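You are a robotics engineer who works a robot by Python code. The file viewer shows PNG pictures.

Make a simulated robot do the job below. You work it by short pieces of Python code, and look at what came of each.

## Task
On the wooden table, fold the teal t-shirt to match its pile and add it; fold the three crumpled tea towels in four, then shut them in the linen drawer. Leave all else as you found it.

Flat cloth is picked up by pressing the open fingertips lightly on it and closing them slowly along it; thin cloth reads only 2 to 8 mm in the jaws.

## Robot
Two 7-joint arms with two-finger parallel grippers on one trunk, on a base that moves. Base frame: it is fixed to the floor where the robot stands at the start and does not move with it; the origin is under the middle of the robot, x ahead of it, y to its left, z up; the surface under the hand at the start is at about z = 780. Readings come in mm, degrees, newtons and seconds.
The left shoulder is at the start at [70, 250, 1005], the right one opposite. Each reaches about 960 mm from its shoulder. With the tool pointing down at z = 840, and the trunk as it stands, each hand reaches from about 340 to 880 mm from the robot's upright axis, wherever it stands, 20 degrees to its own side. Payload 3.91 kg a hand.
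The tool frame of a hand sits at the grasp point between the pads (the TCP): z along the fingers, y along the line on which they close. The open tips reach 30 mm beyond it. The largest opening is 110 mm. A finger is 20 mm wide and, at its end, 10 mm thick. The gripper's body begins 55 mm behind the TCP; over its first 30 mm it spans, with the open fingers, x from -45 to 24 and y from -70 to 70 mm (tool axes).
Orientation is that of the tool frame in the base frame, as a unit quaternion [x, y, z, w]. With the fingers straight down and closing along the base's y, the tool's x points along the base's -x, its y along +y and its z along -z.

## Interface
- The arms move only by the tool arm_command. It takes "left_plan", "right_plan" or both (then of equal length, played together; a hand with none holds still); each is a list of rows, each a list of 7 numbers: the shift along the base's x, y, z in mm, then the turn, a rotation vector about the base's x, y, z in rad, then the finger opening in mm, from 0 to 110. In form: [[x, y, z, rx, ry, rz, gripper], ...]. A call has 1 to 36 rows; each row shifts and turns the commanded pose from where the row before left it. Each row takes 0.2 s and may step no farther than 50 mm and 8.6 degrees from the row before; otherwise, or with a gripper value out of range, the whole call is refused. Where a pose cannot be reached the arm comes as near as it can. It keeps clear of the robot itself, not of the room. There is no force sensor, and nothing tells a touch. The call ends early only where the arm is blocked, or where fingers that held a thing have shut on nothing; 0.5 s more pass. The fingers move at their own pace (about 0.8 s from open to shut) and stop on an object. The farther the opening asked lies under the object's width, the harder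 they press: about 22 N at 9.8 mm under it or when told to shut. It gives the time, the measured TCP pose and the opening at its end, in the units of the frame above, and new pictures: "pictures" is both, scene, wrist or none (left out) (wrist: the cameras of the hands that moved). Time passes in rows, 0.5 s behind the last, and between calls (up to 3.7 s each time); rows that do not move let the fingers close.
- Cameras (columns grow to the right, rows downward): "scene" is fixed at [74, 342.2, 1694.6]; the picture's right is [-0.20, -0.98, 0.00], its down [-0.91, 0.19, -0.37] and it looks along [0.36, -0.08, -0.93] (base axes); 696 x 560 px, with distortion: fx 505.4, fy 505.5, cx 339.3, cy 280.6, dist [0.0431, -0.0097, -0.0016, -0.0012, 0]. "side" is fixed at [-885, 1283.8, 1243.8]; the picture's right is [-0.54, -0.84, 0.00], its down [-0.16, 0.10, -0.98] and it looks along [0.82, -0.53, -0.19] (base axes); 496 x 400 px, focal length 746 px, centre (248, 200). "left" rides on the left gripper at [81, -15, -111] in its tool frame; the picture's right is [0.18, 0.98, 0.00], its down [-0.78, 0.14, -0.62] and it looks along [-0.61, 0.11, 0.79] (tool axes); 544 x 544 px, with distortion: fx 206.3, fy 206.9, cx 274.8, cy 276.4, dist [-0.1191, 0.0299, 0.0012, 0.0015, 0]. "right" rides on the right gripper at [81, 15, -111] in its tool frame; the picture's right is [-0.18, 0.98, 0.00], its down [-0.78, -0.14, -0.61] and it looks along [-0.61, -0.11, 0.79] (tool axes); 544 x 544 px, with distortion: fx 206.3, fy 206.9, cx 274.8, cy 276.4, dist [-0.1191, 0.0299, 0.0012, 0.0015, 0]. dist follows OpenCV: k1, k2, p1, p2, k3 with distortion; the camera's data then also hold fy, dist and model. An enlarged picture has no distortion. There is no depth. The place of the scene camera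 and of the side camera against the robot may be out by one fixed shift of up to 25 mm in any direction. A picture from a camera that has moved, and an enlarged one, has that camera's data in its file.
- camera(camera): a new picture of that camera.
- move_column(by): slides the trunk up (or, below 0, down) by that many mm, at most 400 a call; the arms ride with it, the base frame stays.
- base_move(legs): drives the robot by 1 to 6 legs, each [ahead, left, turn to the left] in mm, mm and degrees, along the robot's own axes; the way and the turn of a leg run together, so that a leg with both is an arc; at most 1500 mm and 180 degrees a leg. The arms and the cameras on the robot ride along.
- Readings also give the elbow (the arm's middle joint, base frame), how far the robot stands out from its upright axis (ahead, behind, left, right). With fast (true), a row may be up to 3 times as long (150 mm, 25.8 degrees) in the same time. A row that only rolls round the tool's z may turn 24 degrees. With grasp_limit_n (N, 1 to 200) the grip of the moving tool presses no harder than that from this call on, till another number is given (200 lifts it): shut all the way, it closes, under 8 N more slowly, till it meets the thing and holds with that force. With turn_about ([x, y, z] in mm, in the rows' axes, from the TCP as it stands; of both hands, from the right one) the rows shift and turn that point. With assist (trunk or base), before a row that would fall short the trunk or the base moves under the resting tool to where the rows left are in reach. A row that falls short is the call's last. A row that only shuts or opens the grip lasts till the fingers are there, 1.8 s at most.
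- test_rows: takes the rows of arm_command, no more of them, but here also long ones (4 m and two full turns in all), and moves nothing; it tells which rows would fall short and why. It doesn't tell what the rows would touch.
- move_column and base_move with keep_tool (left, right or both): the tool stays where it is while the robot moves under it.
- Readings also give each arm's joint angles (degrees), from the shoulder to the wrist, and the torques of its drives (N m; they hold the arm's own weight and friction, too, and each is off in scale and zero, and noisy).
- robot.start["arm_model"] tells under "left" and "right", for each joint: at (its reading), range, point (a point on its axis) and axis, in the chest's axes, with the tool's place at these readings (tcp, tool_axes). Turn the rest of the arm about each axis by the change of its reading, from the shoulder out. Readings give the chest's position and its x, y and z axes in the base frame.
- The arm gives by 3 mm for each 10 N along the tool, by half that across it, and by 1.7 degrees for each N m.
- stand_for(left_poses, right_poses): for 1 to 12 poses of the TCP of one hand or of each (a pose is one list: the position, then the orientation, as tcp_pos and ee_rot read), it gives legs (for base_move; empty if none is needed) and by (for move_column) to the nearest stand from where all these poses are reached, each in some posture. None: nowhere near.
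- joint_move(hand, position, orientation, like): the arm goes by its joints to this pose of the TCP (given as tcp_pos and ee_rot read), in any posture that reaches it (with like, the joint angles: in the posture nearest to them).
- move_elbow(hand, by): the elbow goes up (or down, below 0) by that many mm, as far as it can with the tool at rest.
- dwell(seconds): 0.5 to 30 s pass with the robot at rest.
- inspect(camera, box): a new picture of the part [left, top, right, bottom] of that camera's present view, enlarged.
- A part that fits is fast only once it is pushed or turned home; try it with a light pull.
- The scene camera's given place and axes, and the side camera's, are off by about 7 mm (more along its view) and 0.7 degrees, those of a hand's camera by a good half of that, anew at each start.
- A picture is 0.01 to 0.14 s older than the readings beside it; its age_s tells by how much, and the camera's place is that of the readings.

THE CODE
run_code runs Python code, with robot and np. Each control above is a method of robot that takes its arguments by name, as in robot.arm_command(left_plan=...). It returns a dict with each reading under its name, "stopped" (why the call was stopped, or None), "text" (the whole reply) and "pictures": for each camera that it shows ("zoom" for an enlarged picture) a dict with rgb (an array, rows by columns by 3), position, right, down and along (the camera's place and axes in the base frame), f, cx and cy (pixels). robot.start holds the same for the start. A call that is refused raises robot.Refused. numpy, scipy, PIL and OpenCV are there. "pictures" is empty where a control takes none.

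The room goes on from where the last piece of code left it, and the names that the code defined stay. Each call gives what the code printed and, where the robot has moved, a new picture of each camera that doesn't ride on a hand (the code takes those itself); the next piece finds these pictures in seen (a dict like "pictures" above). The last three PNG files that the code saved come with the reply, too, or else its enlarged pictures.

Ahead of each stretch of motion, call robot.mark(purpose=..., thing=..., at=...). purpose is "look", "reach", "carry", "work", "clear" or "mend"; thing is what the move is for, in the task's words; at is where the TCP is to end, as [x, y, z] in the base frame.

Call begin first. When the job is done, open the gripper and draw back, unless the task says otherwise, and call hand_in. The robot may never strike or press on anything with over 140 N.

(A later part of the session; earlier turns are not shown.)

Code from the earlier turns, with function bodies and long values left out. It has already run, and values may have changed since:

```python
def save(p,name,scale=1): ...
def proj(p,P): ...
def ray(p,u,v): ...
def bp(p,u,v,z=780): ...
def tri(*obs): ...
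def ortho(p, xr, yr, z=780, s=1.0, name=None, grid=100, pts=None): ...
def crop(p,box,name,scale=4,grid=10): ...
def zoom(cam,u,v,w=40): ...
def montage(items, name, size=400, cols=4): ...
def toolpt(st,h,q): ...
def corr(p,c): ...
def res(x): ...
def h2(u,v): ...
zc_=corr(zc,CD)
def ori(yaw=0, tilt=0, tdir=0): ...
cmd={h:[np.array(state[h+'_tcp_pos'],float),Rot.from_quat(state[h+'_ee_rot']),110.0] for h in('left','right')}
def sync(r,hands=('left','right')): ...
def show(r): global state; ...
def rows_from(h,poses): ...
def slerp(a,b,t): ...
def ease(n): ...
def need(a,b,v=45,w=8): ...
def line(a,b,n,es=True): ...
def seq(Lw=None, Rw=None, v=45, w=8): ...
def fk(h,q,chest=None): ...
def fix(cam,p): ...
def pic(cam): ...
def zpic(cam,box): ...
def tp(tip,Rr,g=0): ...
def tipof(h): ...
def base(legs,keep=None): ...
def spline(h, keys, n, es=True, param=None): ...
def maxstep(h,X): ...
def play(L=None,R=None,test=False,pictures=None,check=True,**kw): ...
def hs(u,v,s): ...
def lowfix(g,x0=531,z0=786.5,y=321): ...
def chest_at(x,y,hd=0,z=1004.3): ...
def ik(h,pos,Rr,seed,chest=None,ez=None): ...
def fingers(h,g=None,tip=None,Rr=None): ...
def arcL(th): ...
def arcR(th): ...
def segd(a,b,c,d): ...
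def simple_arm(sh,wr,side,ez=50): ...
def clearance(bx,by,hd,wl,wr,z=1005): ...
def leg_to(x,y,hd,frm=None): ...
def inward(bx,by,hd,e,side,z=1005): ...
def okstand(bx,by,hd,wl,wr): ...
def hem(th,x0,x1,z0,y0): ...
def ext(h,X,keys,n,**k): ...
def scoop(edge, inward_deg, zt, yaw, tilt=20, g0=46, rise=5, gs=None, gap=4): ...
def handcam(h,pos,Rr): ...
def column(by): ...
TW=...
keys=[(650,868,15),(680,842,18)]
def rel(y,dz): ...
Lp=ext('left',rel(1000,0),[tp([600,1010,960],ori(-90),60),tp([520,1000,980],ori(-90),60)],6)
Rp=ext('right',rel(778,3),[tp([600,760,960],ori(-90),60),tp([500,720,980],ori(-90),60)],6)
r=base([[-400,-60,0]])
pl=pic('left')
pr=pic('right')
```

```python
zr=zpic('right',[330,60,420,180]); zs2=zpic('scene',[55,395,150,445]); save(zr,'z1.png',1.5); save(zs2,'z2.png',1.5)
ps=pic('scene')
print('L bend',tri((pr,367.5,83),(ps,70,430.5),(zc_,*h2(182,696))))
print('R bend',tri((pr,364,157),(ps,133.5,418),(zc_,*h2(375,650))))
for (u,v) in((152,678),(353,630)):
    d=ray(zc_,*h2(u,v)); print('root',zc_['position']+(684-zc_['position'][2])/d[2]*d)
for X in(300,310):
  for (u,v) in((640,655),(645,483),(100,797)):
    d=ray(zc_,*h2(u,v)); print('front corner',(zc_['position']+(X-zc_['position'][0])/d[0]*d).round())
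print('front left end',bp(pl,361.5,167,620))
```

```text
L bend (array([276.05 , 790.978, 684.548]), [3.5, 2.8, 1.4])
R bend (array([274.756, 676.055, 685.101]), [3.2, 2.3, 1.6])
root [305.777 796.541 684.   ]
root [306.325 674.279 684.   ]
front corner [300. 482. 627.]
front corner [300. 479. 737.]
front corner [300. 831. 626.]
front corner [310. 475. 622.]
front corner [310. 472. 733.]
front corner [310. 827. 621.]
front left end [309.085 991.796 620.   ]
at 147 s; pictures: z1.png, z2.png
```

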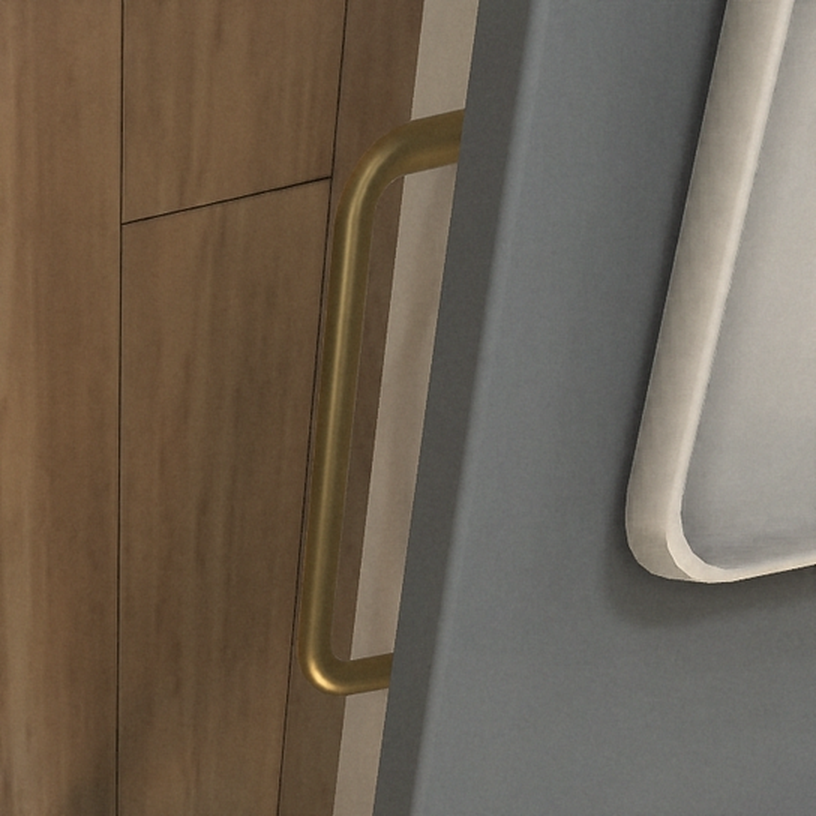

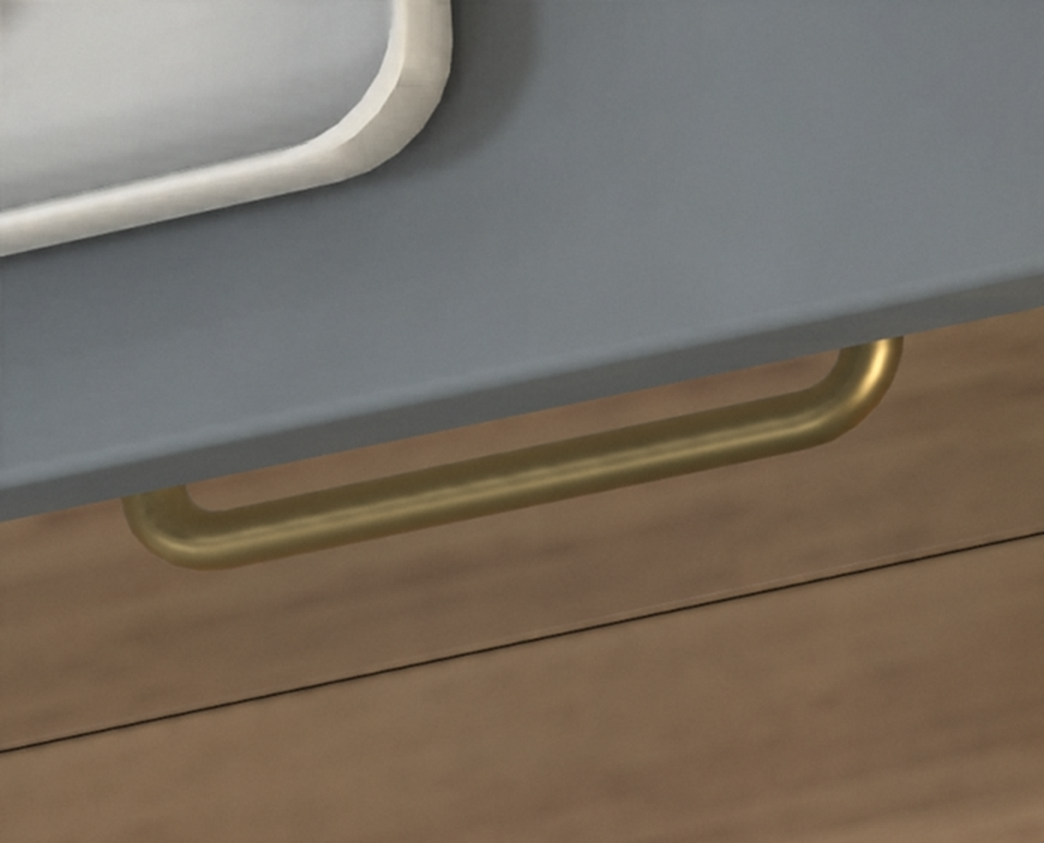

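```python
robot.mark(purpose='reach',thing='linen drawer, handle',at=[205,734,696])
r=base([leg_to(-470,530,0)])
oD=ori(-90,80,0)
Lp=spline('left',[(np.array([120,700,860.]),ori(-90,40,0),50),(np.array([150,734,725.]),ori(-90,75,0),45),(np.array([205,734,696.]),oD,45)],14)
print(maxstep('left',Lp))
r=play(Lp,None)
pl=pic('left'); save(pl,'l.png',2)
```

```text
t 149.8 stopped None base [-464.9, 533.0, 0.4] chest z 1043.9
  left [117.6, 656.2, 1009.4] err [0. 0. 0.] 0.0 w 58.3 elb [-81.1, 972.9, 1202.0] q [117.2, 30.4, -103.6, 95.3, 112.9, -88.5, -27.5] tq [25.61, -1.79, 11.15, -2.87]
  right [104.6, 376.0, 1009.6] err [0. 0. 0.] 0.0 w 59.8 elb [-77.9, 57.1, 1136.9] q [106.4, 38.0, -88.2, 100.1, -75.2, 99.1, -27.3] tq [22.49, -1.5, 10.13, -2.31]
(np.float64(36.4), np.float64(6.6))
t 153.7 stopped None base [-464.9, 533.1, 0.4] chest z 1043.2
  left [205.8, 734.2, 695.9] err [ 0.8  0.2 -0.1] 0.2 w 44.4 elb [-75.0, 1009.1, 964.1] q [78.1, 35.8, -124.7, 101.2, -22.4, -72.5, 36.5] tq [23.9, 0.91, 9.35, 1.21]
  right [104.6, 377.1, 1009.7] err [0.  1.1 0.1] 0.1 w 59.8 elb [-77.0, 57.9, 1137.0] q [106.5, 38.0, -88.2, 100.0, -75.1, 99.2, -27.3] tq [23.16, -1.88, 10.49, -2.12]
at 154 s; pictures: scene, side, l.png
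```

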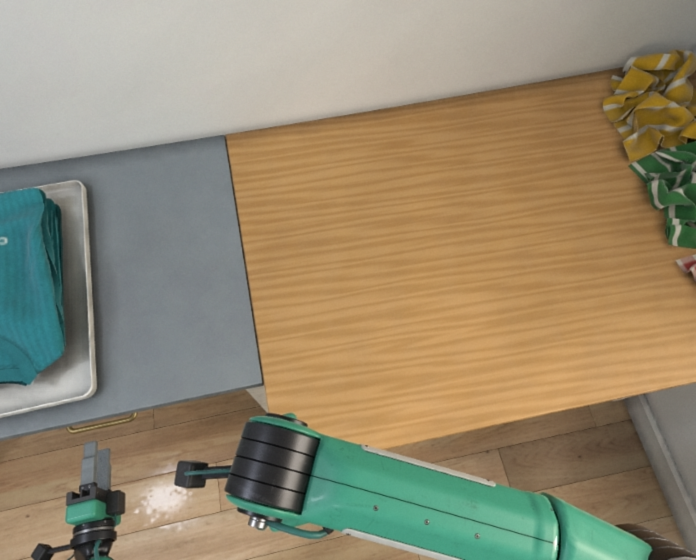

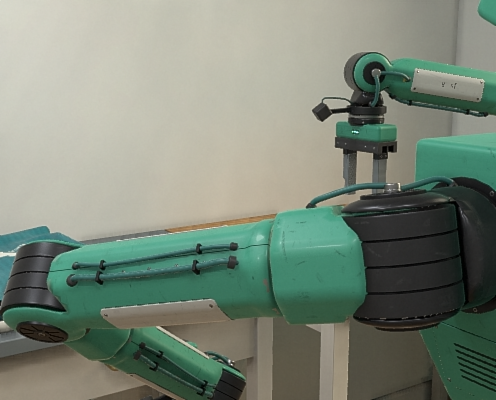

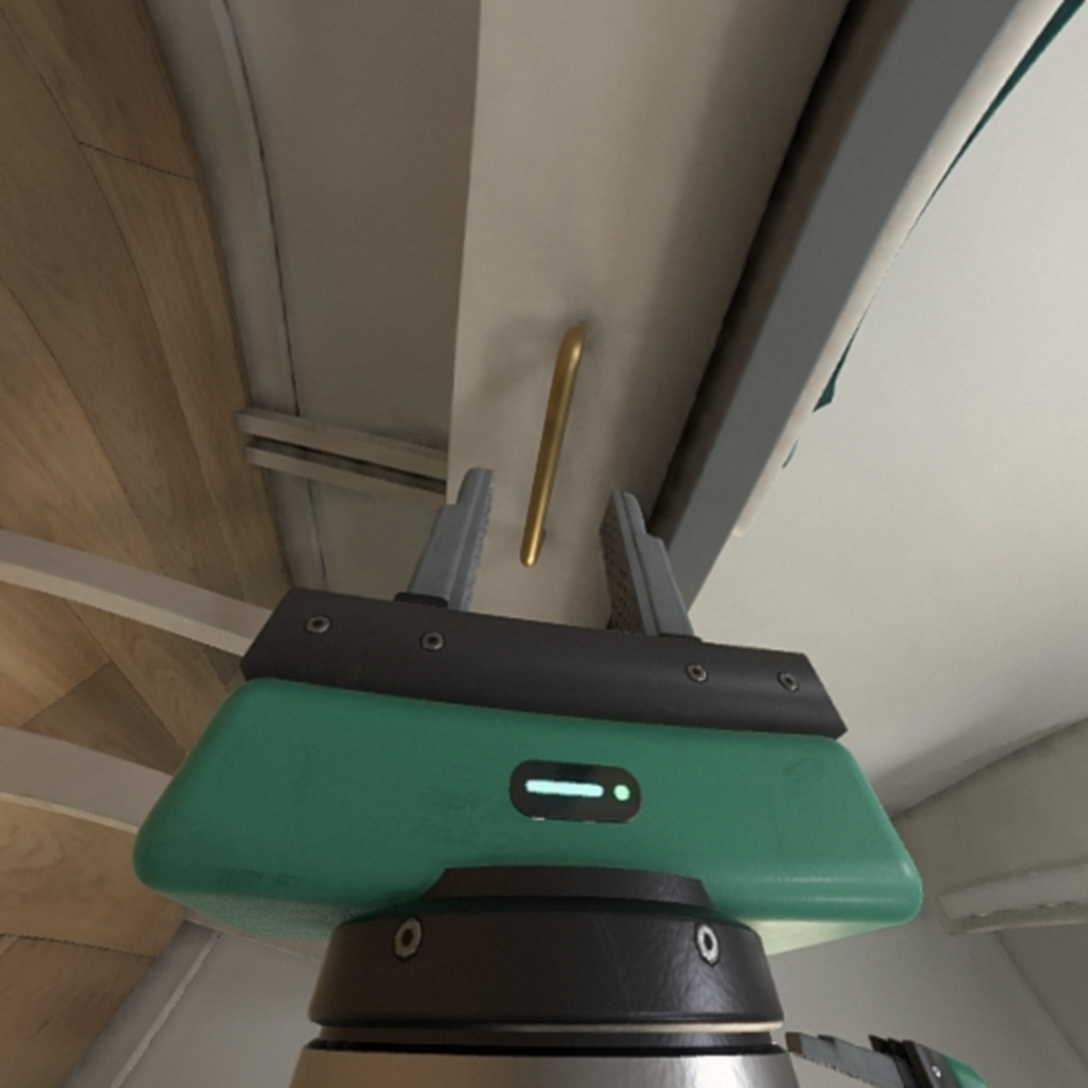

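```python
for (u,v) in((572,348),(528,560)):
    d=ray(pl,*h2(u,v)); print(pl['position']+(274-pl['position'][0])/d[0]*d)
hp=np.array([265,734,686.5])
Lp=line(cmd['left'],(hp,oD,45),4)+[(hp,oD,0)]
robot.mark(purpose='reach',thing='linen drawer, handle',at=hp.tolist())
r=play(Lp,None)
if 5<r['left_gripper_width']<14:
    robot.mark(purpose='work',thing='linen drawer: pull it open',at=(hp-[250,0,0]).tolist())
    Lp=line(cmd['left'],(hp-[250,0,0],oD,0),11)
    r=play(Lp,None)
save(pic('left'),'l.png',1.5); save(pic('right'),'r.png',1.5)
```

```text
[274.    785.265 681.365]
[274.    671.927 679.994]
t 155.9 stopped None base [-465.0, 533.1, 0.4] chest z 1042.9
  left [265.1, 733.9, 684.4] err [ 0.1 -0.1 -2.1] 0.2 w 9.8 elb [-61.0, 985.0, 956.9] q [77.5, 31.8, -123.1, 89.8, -21.4, -64.9, 38.4] tq [33.98, 2.05, 14.2, -0.21]
  right [104.8, 377.4, 1009.6] err [0.2 1.4 0. ] 0.1 w 59.8 elb [-78.0, 57.9, 1137.0] q [106.5, 38.0, -88.1, 100.1, -75.1, 99.2, -27.2] tq [23.5, -0.77, 9.12, -2.09]
t 158.5 stopped None base [-464.9, 533.2, 0.4] chest z 1044.4
  left [17.9, 735.6, 685.9] err [ 2.9  1.6 -0.6] 0.2 w 9.8 elb [-139.0, 1055.9, 902.0] q [63.4, 44.5, -124.0, 124.0, -38.2, -93.0, 27.9] tq [21.39, 3.34, 10.79, 7.15]
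  right [105.2, 377.8, 1009.7] err [0.6 1.8 0.1] 0.1 w 59.8 elb [-77.1, 58.0, 1137.9] q [106.4, 38.0, -88.2, 100.1, -75.2, 99.1, -27.3] tq [22.33, -1.88, 10.02, -2.41]
at 159 s; pictures: scene, side, l.png, r.png
```

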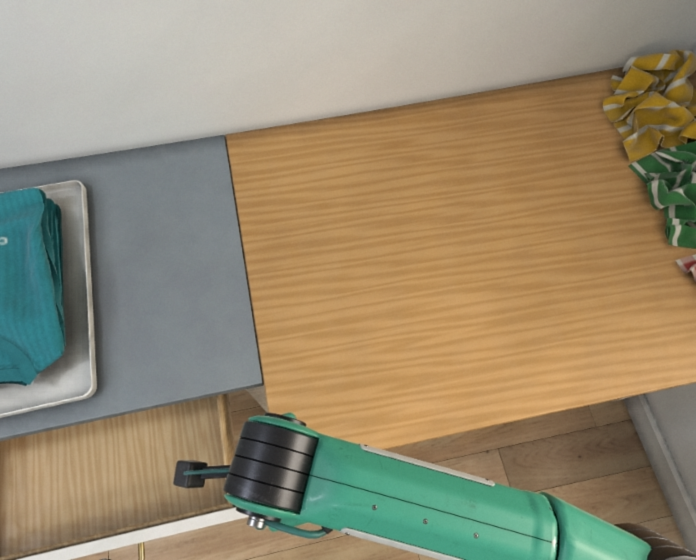

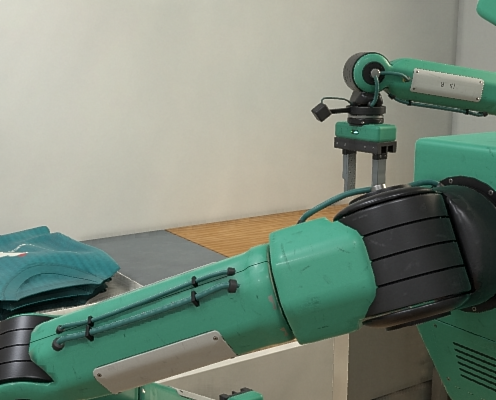

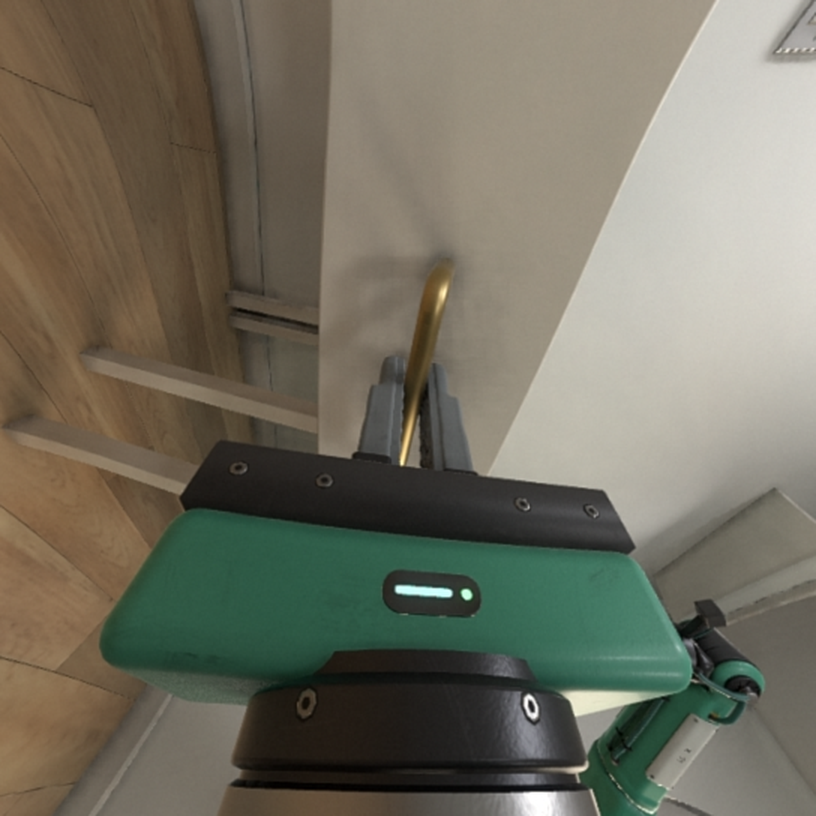

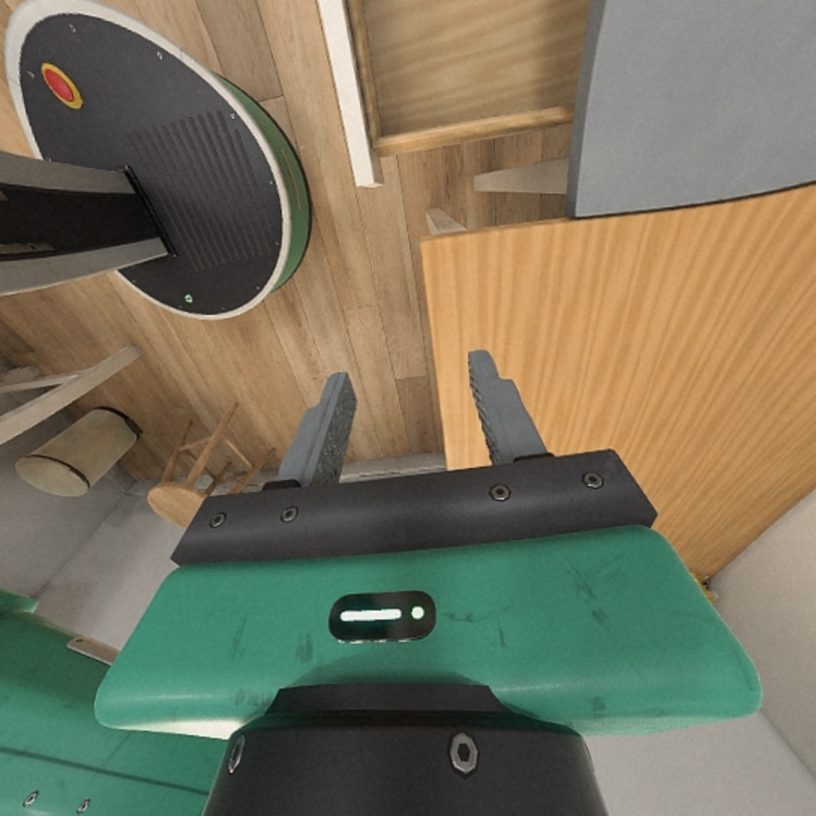

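```python
for d in(110,80,60):
    Lp=line(cmd['left'],(hp-[250+d,0,1],oD,0),7); t=robot.test_rows(left_plan=rows_from('left',Lp)); print(d,t['text'])
    if 'every row' in t['text']: break
robot.mark(purpose='work',thing='linen drawer: pull it open',at=Lp[-1][0].tolist())
r=play(Lp,None)
save(pic('right'),'r.png',1.5); save(zpic('left',[200,160,350,310]),'l.png',1)
```

```text
110 every row is in reach
t 160.4 stopped None base [-464.6, 533.1, 0.4] chest z 1043.2
  left [-84.9, 735.4, 688.5] err [10.1  1.4  3. ] 0.4 w 9.8 elb [-218.9, 1081.1, 841.0] q [43.5, 49.9, -115.9, 132.5, -54.9, -97.4, 17.8] tq [6.18, 4.94, -0.12, 9.33]
  right [105.3, 377.4, 1009.8] err [0.7 1.4 0.2] 0.1 w 59.8 elb [-77.0, 57.8, 1137.0] q [106.5, 38.0, -88.1, 100.1, -75.1, 99.2, -27.2] tq [23.17, -0.4, 9.37, -2.21]
at 160 s; pictures: scene, side, r.png, l.png
```

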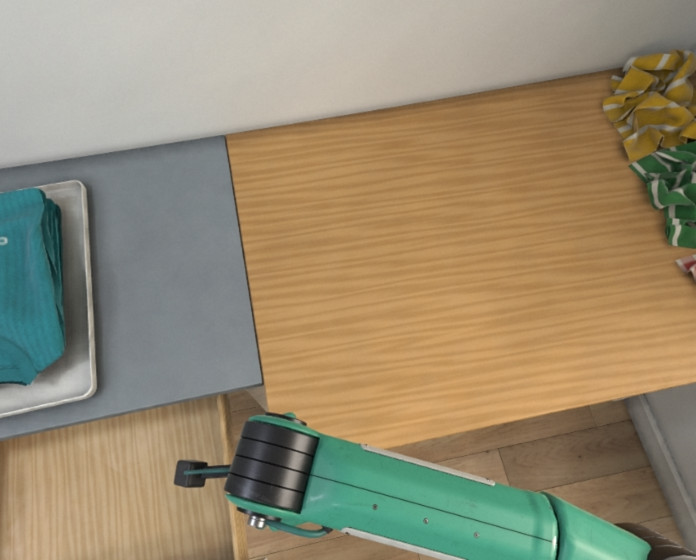

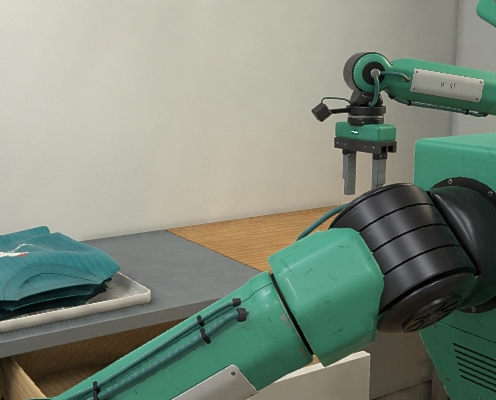

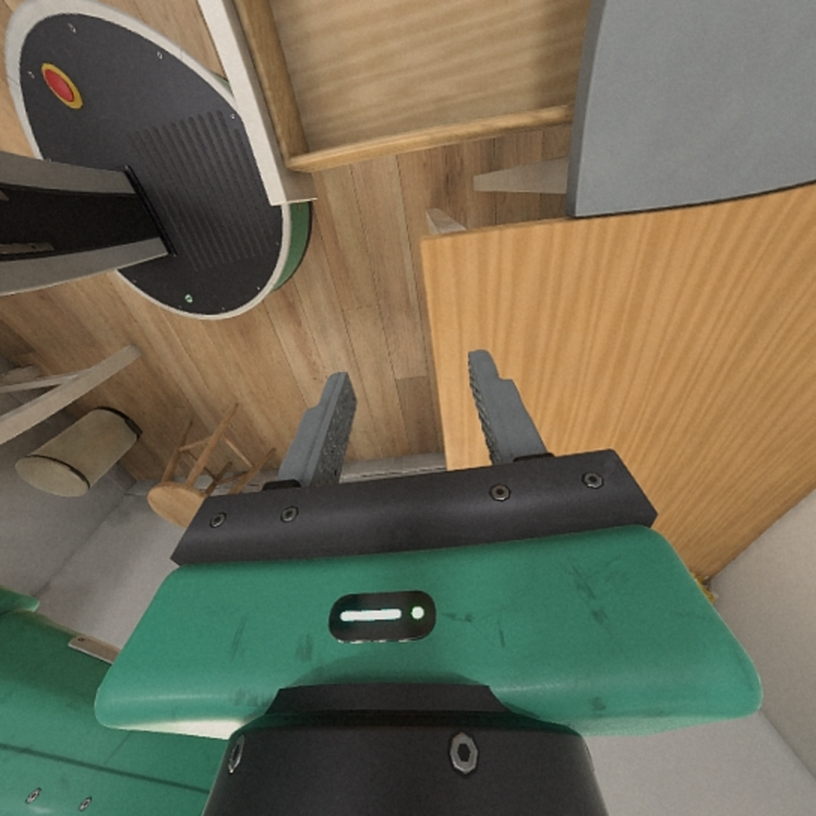

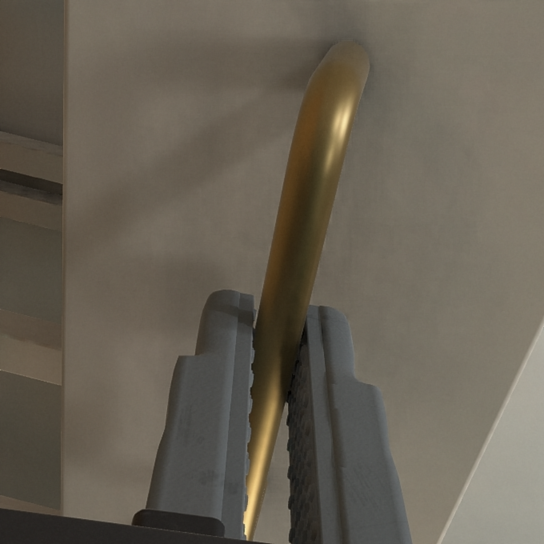

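```python
robot.mark(purpose='clear',thing='linen drawer, handle',at=[60,720,930])
p=np.array([-86,735,686.])
Lp=[(p,oD,0),(p,oD,40),(p+[-16,0,3],oD,44),(p+[-32,0,7],oD,44),(p+[-42,0,22],ori(-90,77,0),44)]
Lp=ext('left',Lp,[(p+[-45,0,90],ori(-90,62,0),44),(p+[0,0,190],ori(-90,35,0),44),(np.array([60,720,950.]),ori(-90,0,0),44)],13)
print(maxstep('left',Lp))
r=play(Lp,None)
ortho(TW['r'],(50,850),(-720,-330),z=790,name='o1.png',s=1.6,grid=50)
ortho(TW['l'],(50,850),(-720,-330),z=790,name='o2.png',s=1.6,grid=50)
DR=pic('left'); save(DR,'l.png',2)
```

```text
(np.float64(35.0), np.float64(6.4))
Traceback (most recent call last):
  File "code62", line 7, in <module>
    r=play(Lp,None)
  File "code19", line 13, in play
    if 'every row is in reach' not in r['text']: raise RuntimeError(r['text'])
                                                 ^^^^^^^^^^^^^^^^^^^^^^^^^^^^^
RuntimeError: left hand would fall short: row 7, 8, 9, 10, 11, 12, 13, 14, 15, 16, 17, 18 (row 7: joint 4 at its end (1 is at the shoulder); short by 26.0 mm and 6.0 degrees; another posture of the arm reaches the last pose; with assist the robot looks for a place from which the rows are in reach)
at 160 s; pictures: scene, side
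```

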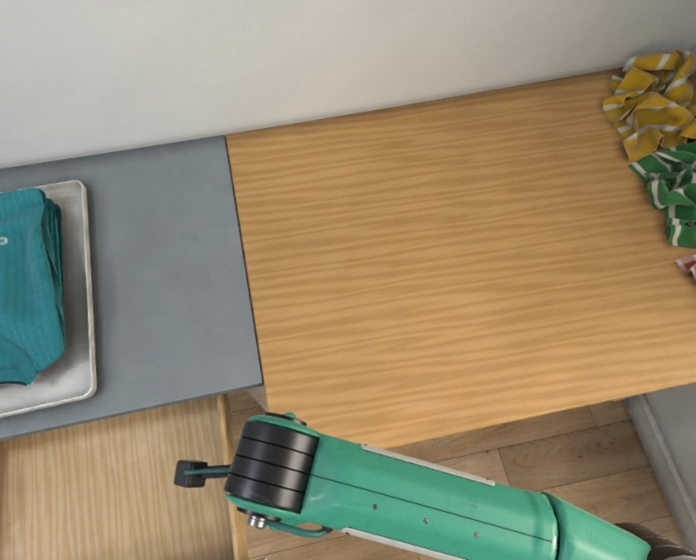

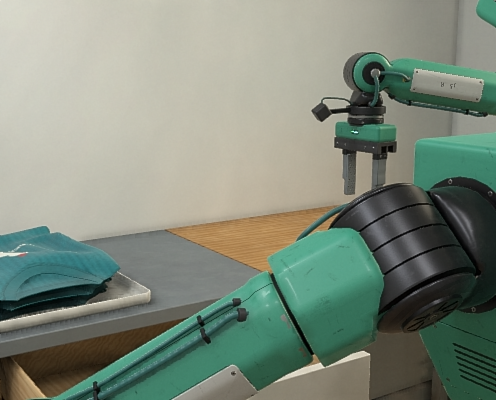

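```python
Lp=[(p,oD,0),(p,oD,40),(p+[-16,0,3],oD,44),(p+[-33,-3,7],oD,44),(p+[-42,-25,14],ori(-90,77,0),44)]
Lp=ext('left',Lp,[(np.array([-125,620,750.]),ori(-90,60,0),44),(np.array([-70,590,850.]),ori(-90,35,0),44),(np.array([70,700,950.]),ori(-90,0,0),44)],14)
print(maxstep('left',Lp))
r=play(Lp,None)
ortho(TW['r'],(50,850),(-720,-330),z=790,name='o1.png',s=1.6,grid=50)
ortho(TW['l'],(50,850),(-720,-330),z=790,name='o2.png',s=1.6,grid=50)
DR=pic('left'); save(DR,'l.png',2)
```

```text
(np.float64(42.6), np.float64(6.2))
Traceback (most recent call last):
  File "code63", line 5, in <module>
    r=play(Lp,None)
  File "code19", line 13, in play
    if 'every row is in reach' not in r['text']: raise RuntimeError(r['text'])
                                                 ^^^^^^^^^^^^^^^^^^^^^^^^^^^^^
RuntimeError: left hand would fall short: row 8, 9, 10, 11, 12, 13, 14, 15, 16, 17, 18, 19 (row 8: the arm would meet the robot's body; short by 21.0 mm and 4.0 degrees; another posture of the arm reaches the last pose; with assist the robot looks for a place from which the rows are in reach)
at 160 s; pictures: scene, side
```

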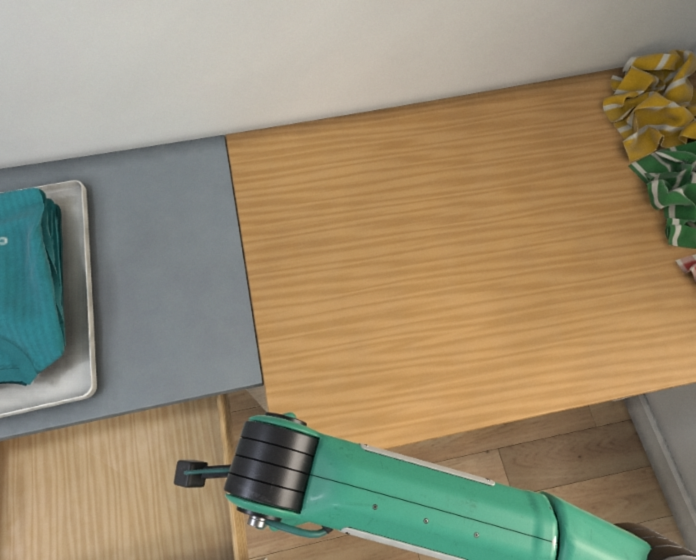

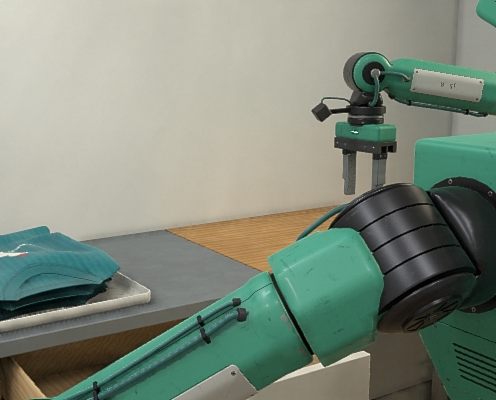

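```python
Lp=[(p,oD,0),(p,oD,40),(p+[-18,0,3],oD,44),(p+[-38,0,6],oD,44)]
r=play(Lp,None)
r=column(130)
Lp=spline('left',[(np.array([-70,735,850.]),ori(-90,55,0),44),(np.array([60,720,930.]),ori(-90,0,0),44)],12)
r=play(Lp,None)
ortho(TW['r'],(50,850),(-720,-330),z=790,name='o1.png',s=1.6,grid=50)
ortho(TW['l'],(50,850),(-720,-330),z=790,name='o2.png',s=1.6,grid=50)
DR=pic('left'); save(DR,'l.png',2)
```

```text
t 162.4 stopped None base [-464.9, 533.1, 0.4] chest z 1043.9
  left [-123.0, 735.3, 691.7] err [ 1.   0.3 -0.3] 0.4 w 43.9 elb [-247.2, 1086.1, 826.0] q [36.8, 50.9, -114.5, 134.8, -60.6, -99.0, 15.0] tq [9.58, 6.43, 3.5, 6.02]
  right [104.7, 377.5, 1009.7] err [0.1 1.5 0.1] 0.1 w 59.8 elb [-77.0, 57.8, 1137.0] q [106.3, 37.9, -88.2, 99.9, -75.2, 99.1, -27.4] tq [23.03, -0.74, 10.21, -3.0]
t 164.5 stopped None base [-464.9, 533.1, 0.4] chest z 1173.9
  left [-123.0, 735.5, 821.3] err [0. 0. 0.] 0.0 w 43.9 elb [-248.0, 1086.0, 956.3] q [36.7, 50.9, -114.5, 134.8, -60.6, -98.9, 15.0] tq [9.11, 7.25, 3.25, 6.29]
  right [105.1, 377.3, 1139.0] err [0. 0. 0.] 0.0 w 59.8 elb [-77.1, 58.0, 1267.0] q [106.4, 38.0, -88.3, 99.9, -75.2, 99.0, -27.4] tq [23.71, -2.18, 10.66, -2.97]
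t 167.3 stopped None base [-464.9, 533.1, 0.4] chest z 1173.8
  left [60.0, 720.3, 930.6] err [-0.   0.3  0.6] 0.5 w 43.9 elb [-108.0, 1053.0, 1103.8] q [75.9, 44.2, -80.5, 112.7, 80.4, -93.2, -23.6] tq [22.42, 2.57, 11.18, 1.4]
  right [104.7, 377.3, 1140.0] err [-0.4  0.   1. ] 0.0 w 59.8 elb [-77.9, 57.8, 1268.0] q [106.5, 38.0, -88.3, 100.2, -75.1, 99.1, -27.2] tq [23.15, -0.57, 10.6, -1.79]
at 167 s; pictures: scene, side, o1.png, o2.png, l.png
```

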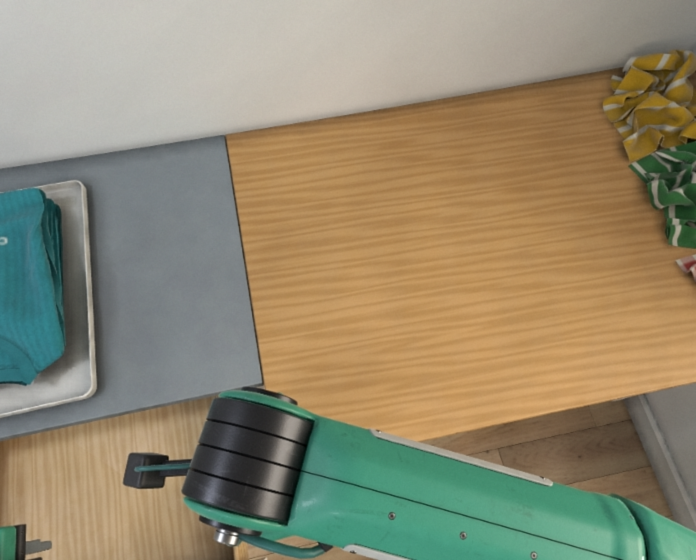

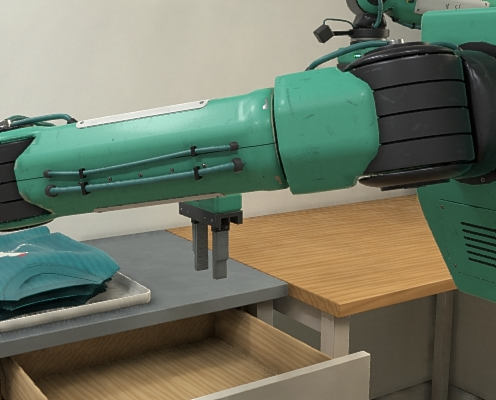

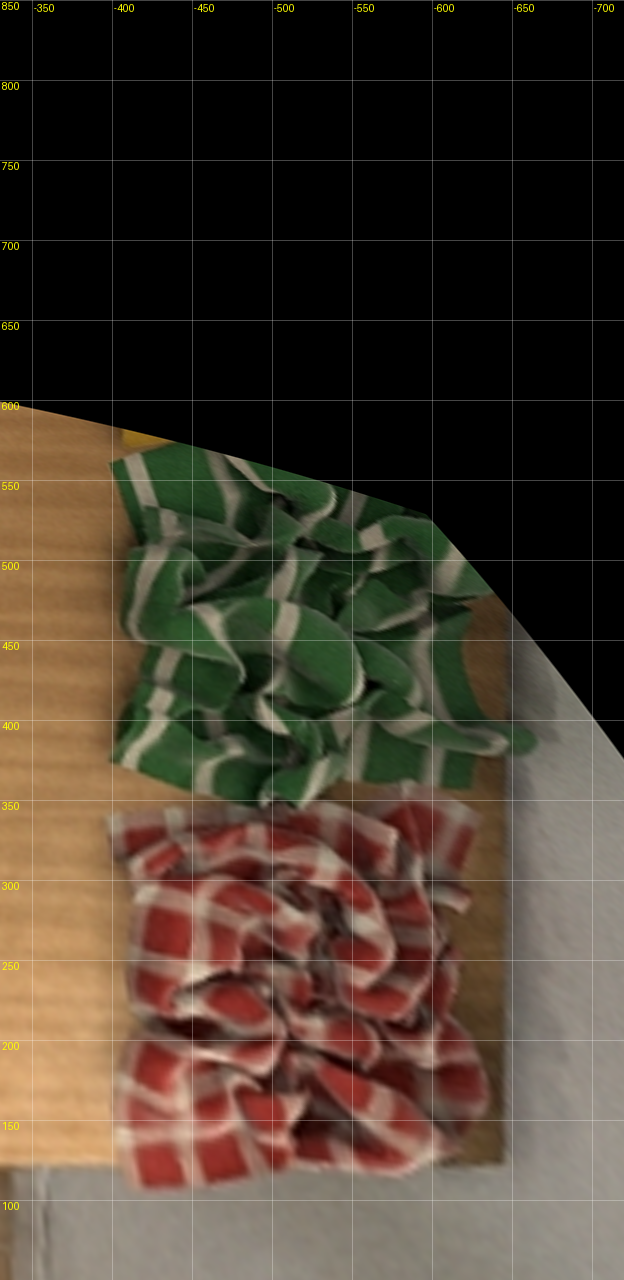

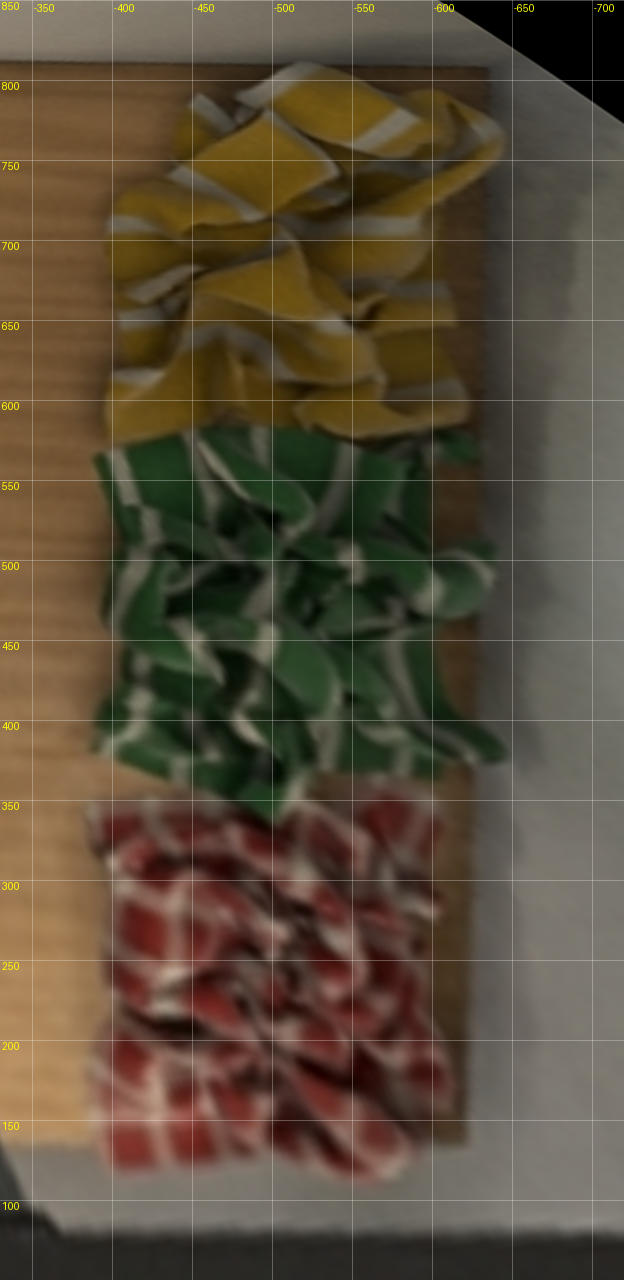

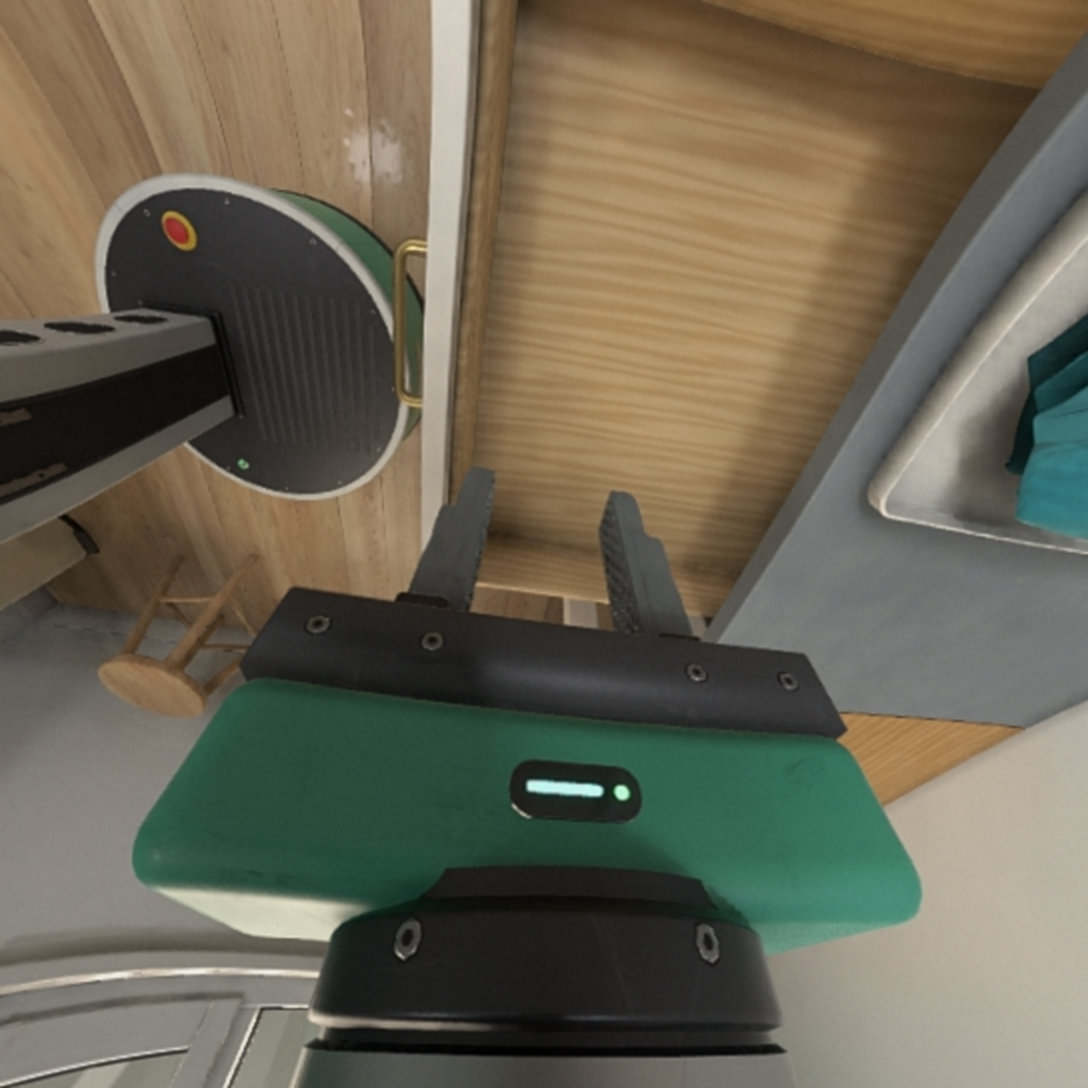

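```python
z1=zpic('side',[0,210,130,330]); save(z1,'z1.png',2.4)
z2=zpic('scene',[0,170,130,420]); save(z2,'z2.png',2)
z3=zpic('side',[0,290,380,400]); save(z3,'z3.png',2.4)
```

```text
at 167 s; pictures: z1.png, z2.png, z3.png
```

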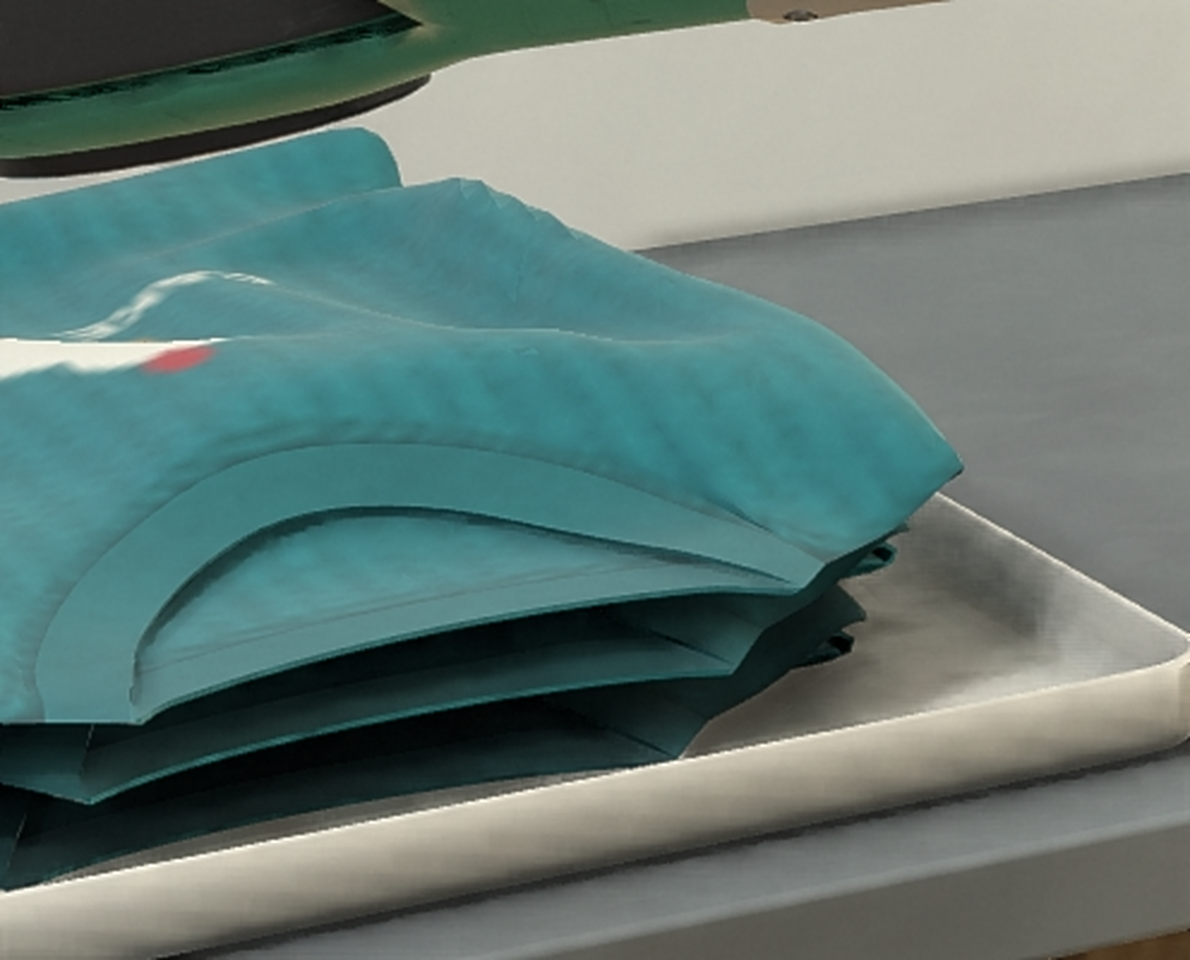

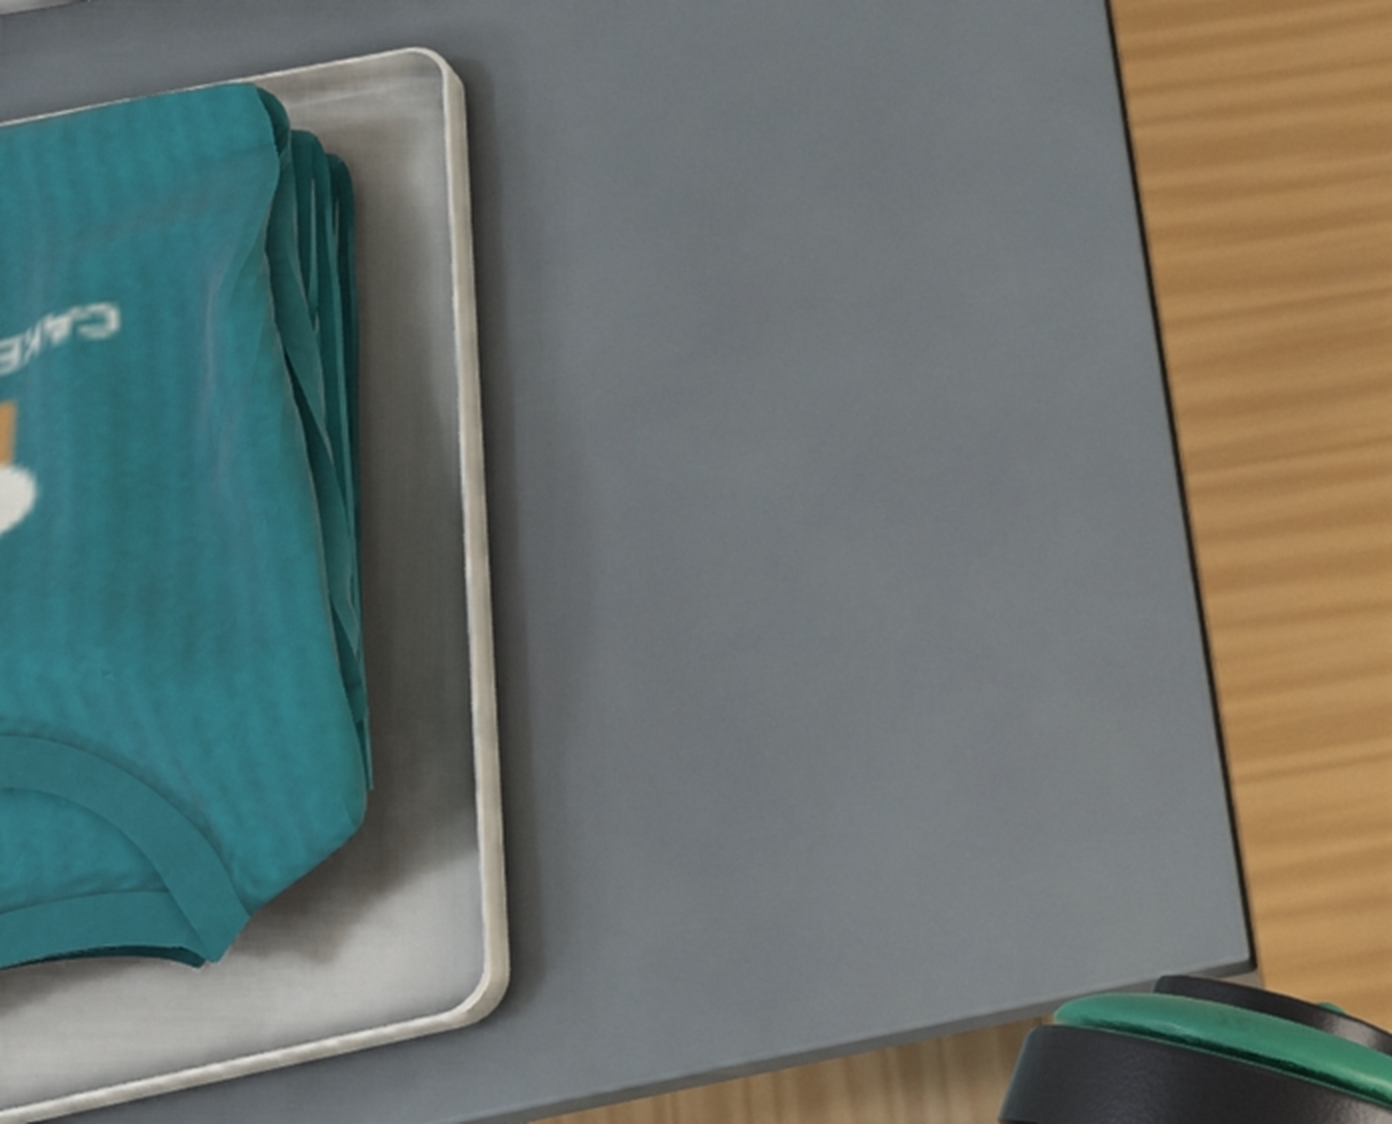

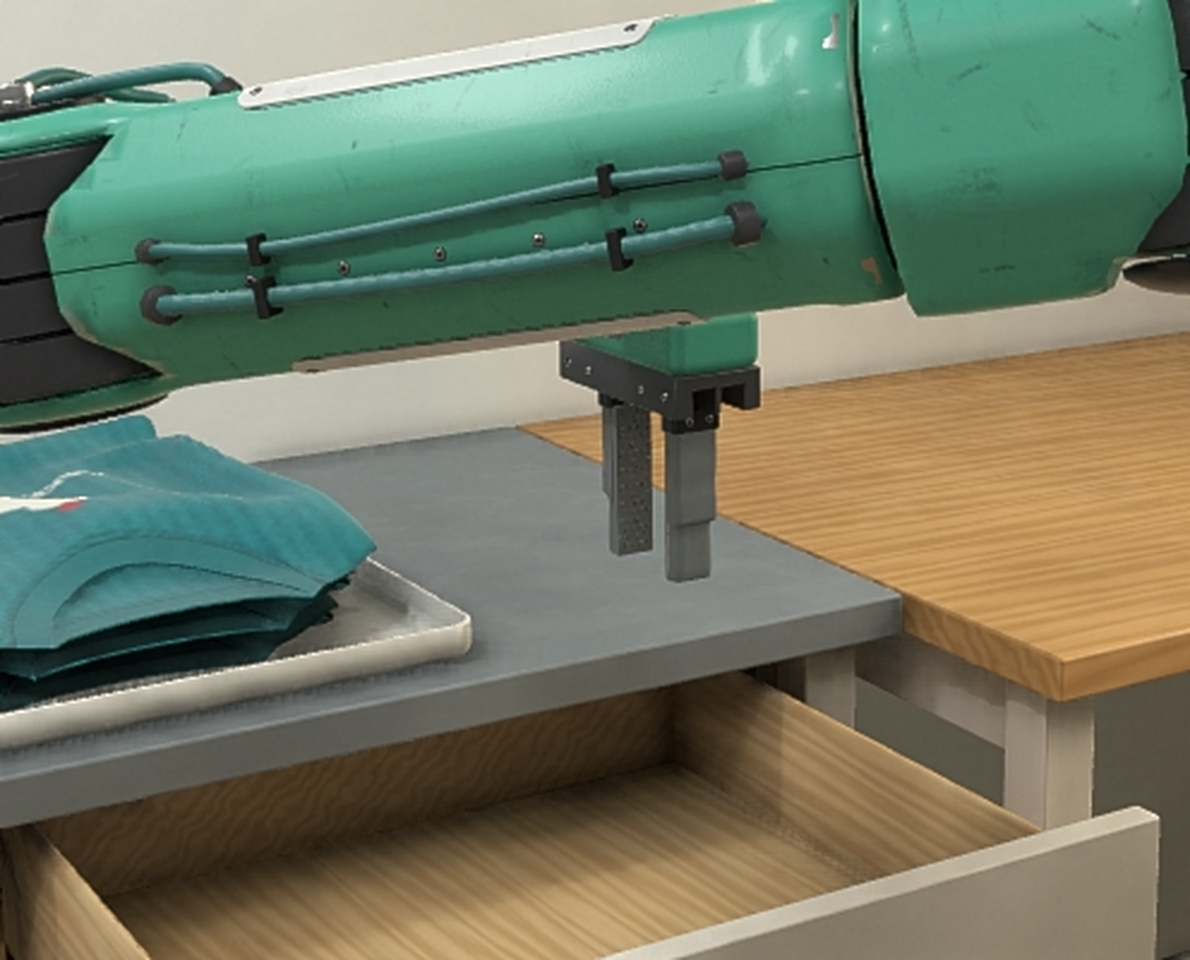

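```python
print('fold corner',tri((z1,*hs(360,128,2.4)),(z2,*hs(250,84,2))))
print('peak',tri((z1,*hs(465,180,2.4)),(z2,*hs(222,265,2))),tri((z1,*hs(465,180,2.4)),(z2,*hs(268,245,2))))
print('C of text',tri((z1,*hs(262,280,2.4)),(z2,*hs(115,318,2))))
print('shoulder',tri((z1,*hs(962,470,2.4)),(z2,*hs(364,828,2))))
print('neck',tri((z1,*hs(800,593,2.4)),(z2,*hs(218,963,2))))
for zz in(630,640): print('drawer back right floor corner',bp(z3,*hs(672,762,2.4),zz),'front floor',bp(DR,*h2(515,20),zz),bp(DR,*h2(490,535),zz),'left floor',bp(DR,*h2(700,2),zz),bp(DR,*h2(1035,88),zz),'right floor',bp(DR,*h2(600,552),zz))
for zz in(720,730): print('side top',bp(z3,*hs(1035,830,2.4),zz),bp(z3,*hs(750,680,2.4),zz),bp(DR,*h2(590,598),zz))
print('front top', tri((z3,*hs(1158,815,2.4)),(pic('scene'),247,558)) )
```

```text
fold corner (array([701.642, 768.394, 855.376]), [0.2, 0.2])
peak (array([610.074, 772.448, 861.514]), [2.6, 2.6]) (array([624.508, 763.42 , 854.268]), [2.6, 2.6])
C of text (array([607.909, 826.846, 841.73 ]), [1.2, 1.2])
shoulder (array([374.066, 734.106, 833.225]), [0.3, 0.3])
neck (array([335.473, 791.331, 823.734]), [1.2, 1.2])
drawer back right floor corner [426.847 498.965 630.   ] front floor [ -4.009 929.378 630.   ] [ 19.541 501.452 630.   ] left floor [115.176 955.267 630.   ] [359.959 952.575 630.   ] right floor [158.949 499.249 630.   ]
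drawer back right floor corner [405.006 511.817 640.   ] front floor [ -2.828 926.328 640.   ] [ 20.15  508.792 640.   ] left floor [113.463 951.588 640.   ] [352.303 948.962 640.   ] right floor [156.174 506.642 640.   ]
side top [ 37.225 499.434 720.   ] [324.902 500.111 720.   ] [138.625 502.77  720.   ]
side top [ 19.155 514.536 730.   ] [301.211 515.199 730.   ] [135.705 512.121 730.   ]
front top (array([-11.461, 477.023, 743.172]), [16.2, 16.2])
at 167 s; pictures: none, as the robot has not moved
```

```python
robot.mark(purpose='reach',thing='green tea towel, two corners',at=[392,-380,880])
r=base([leg_to(-45,85,-32)])
Lp,Rp=seq([tp([545,-385,860],ori(-180,15,270),36)],[tp([392,-385,860],ori(-180,15,270),36)])
t=play(Lp,Rp,test=True)
Lp2,Rp2=seq([tp([545,-385,860],ori(0,15,270),36)],[tp([392,-385,860],ori(-180,15,270),36)])
t=play(Lp2,Rp2,test=True)
save(pic('left'),'l.png',1.5);save(pic('right'),'r.png',1.5)
```

```text
t 171.4 stopped None base [-35.3, 87.2, -32.5] chest z 1174.1
  left [508.2, -41.2, 929.9] err [0. 0. 0.] 0.0 w 43.9 elb [547.0, 329.9, 1104.1] q [75.8, 44.3, -80.5, 112.8, 80.2, -93.1, -23.5] tq [22.96, 1.69, 11.01, 1.3]
  right [360.7, -354.0, 1139.5] err [0. 0. 0.] 0.0 w 59.8 elb [34.2, -524.1, 1268.1] q [106.5, 38.0, -88.3, 100.1, -75.1, 99.1, -27.3] tq [23.16, -1.12, 10.41, -2.11]
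every row is in reach
every row is in reach
at 171 s; pictures: scene, side, l.png, r.png
```

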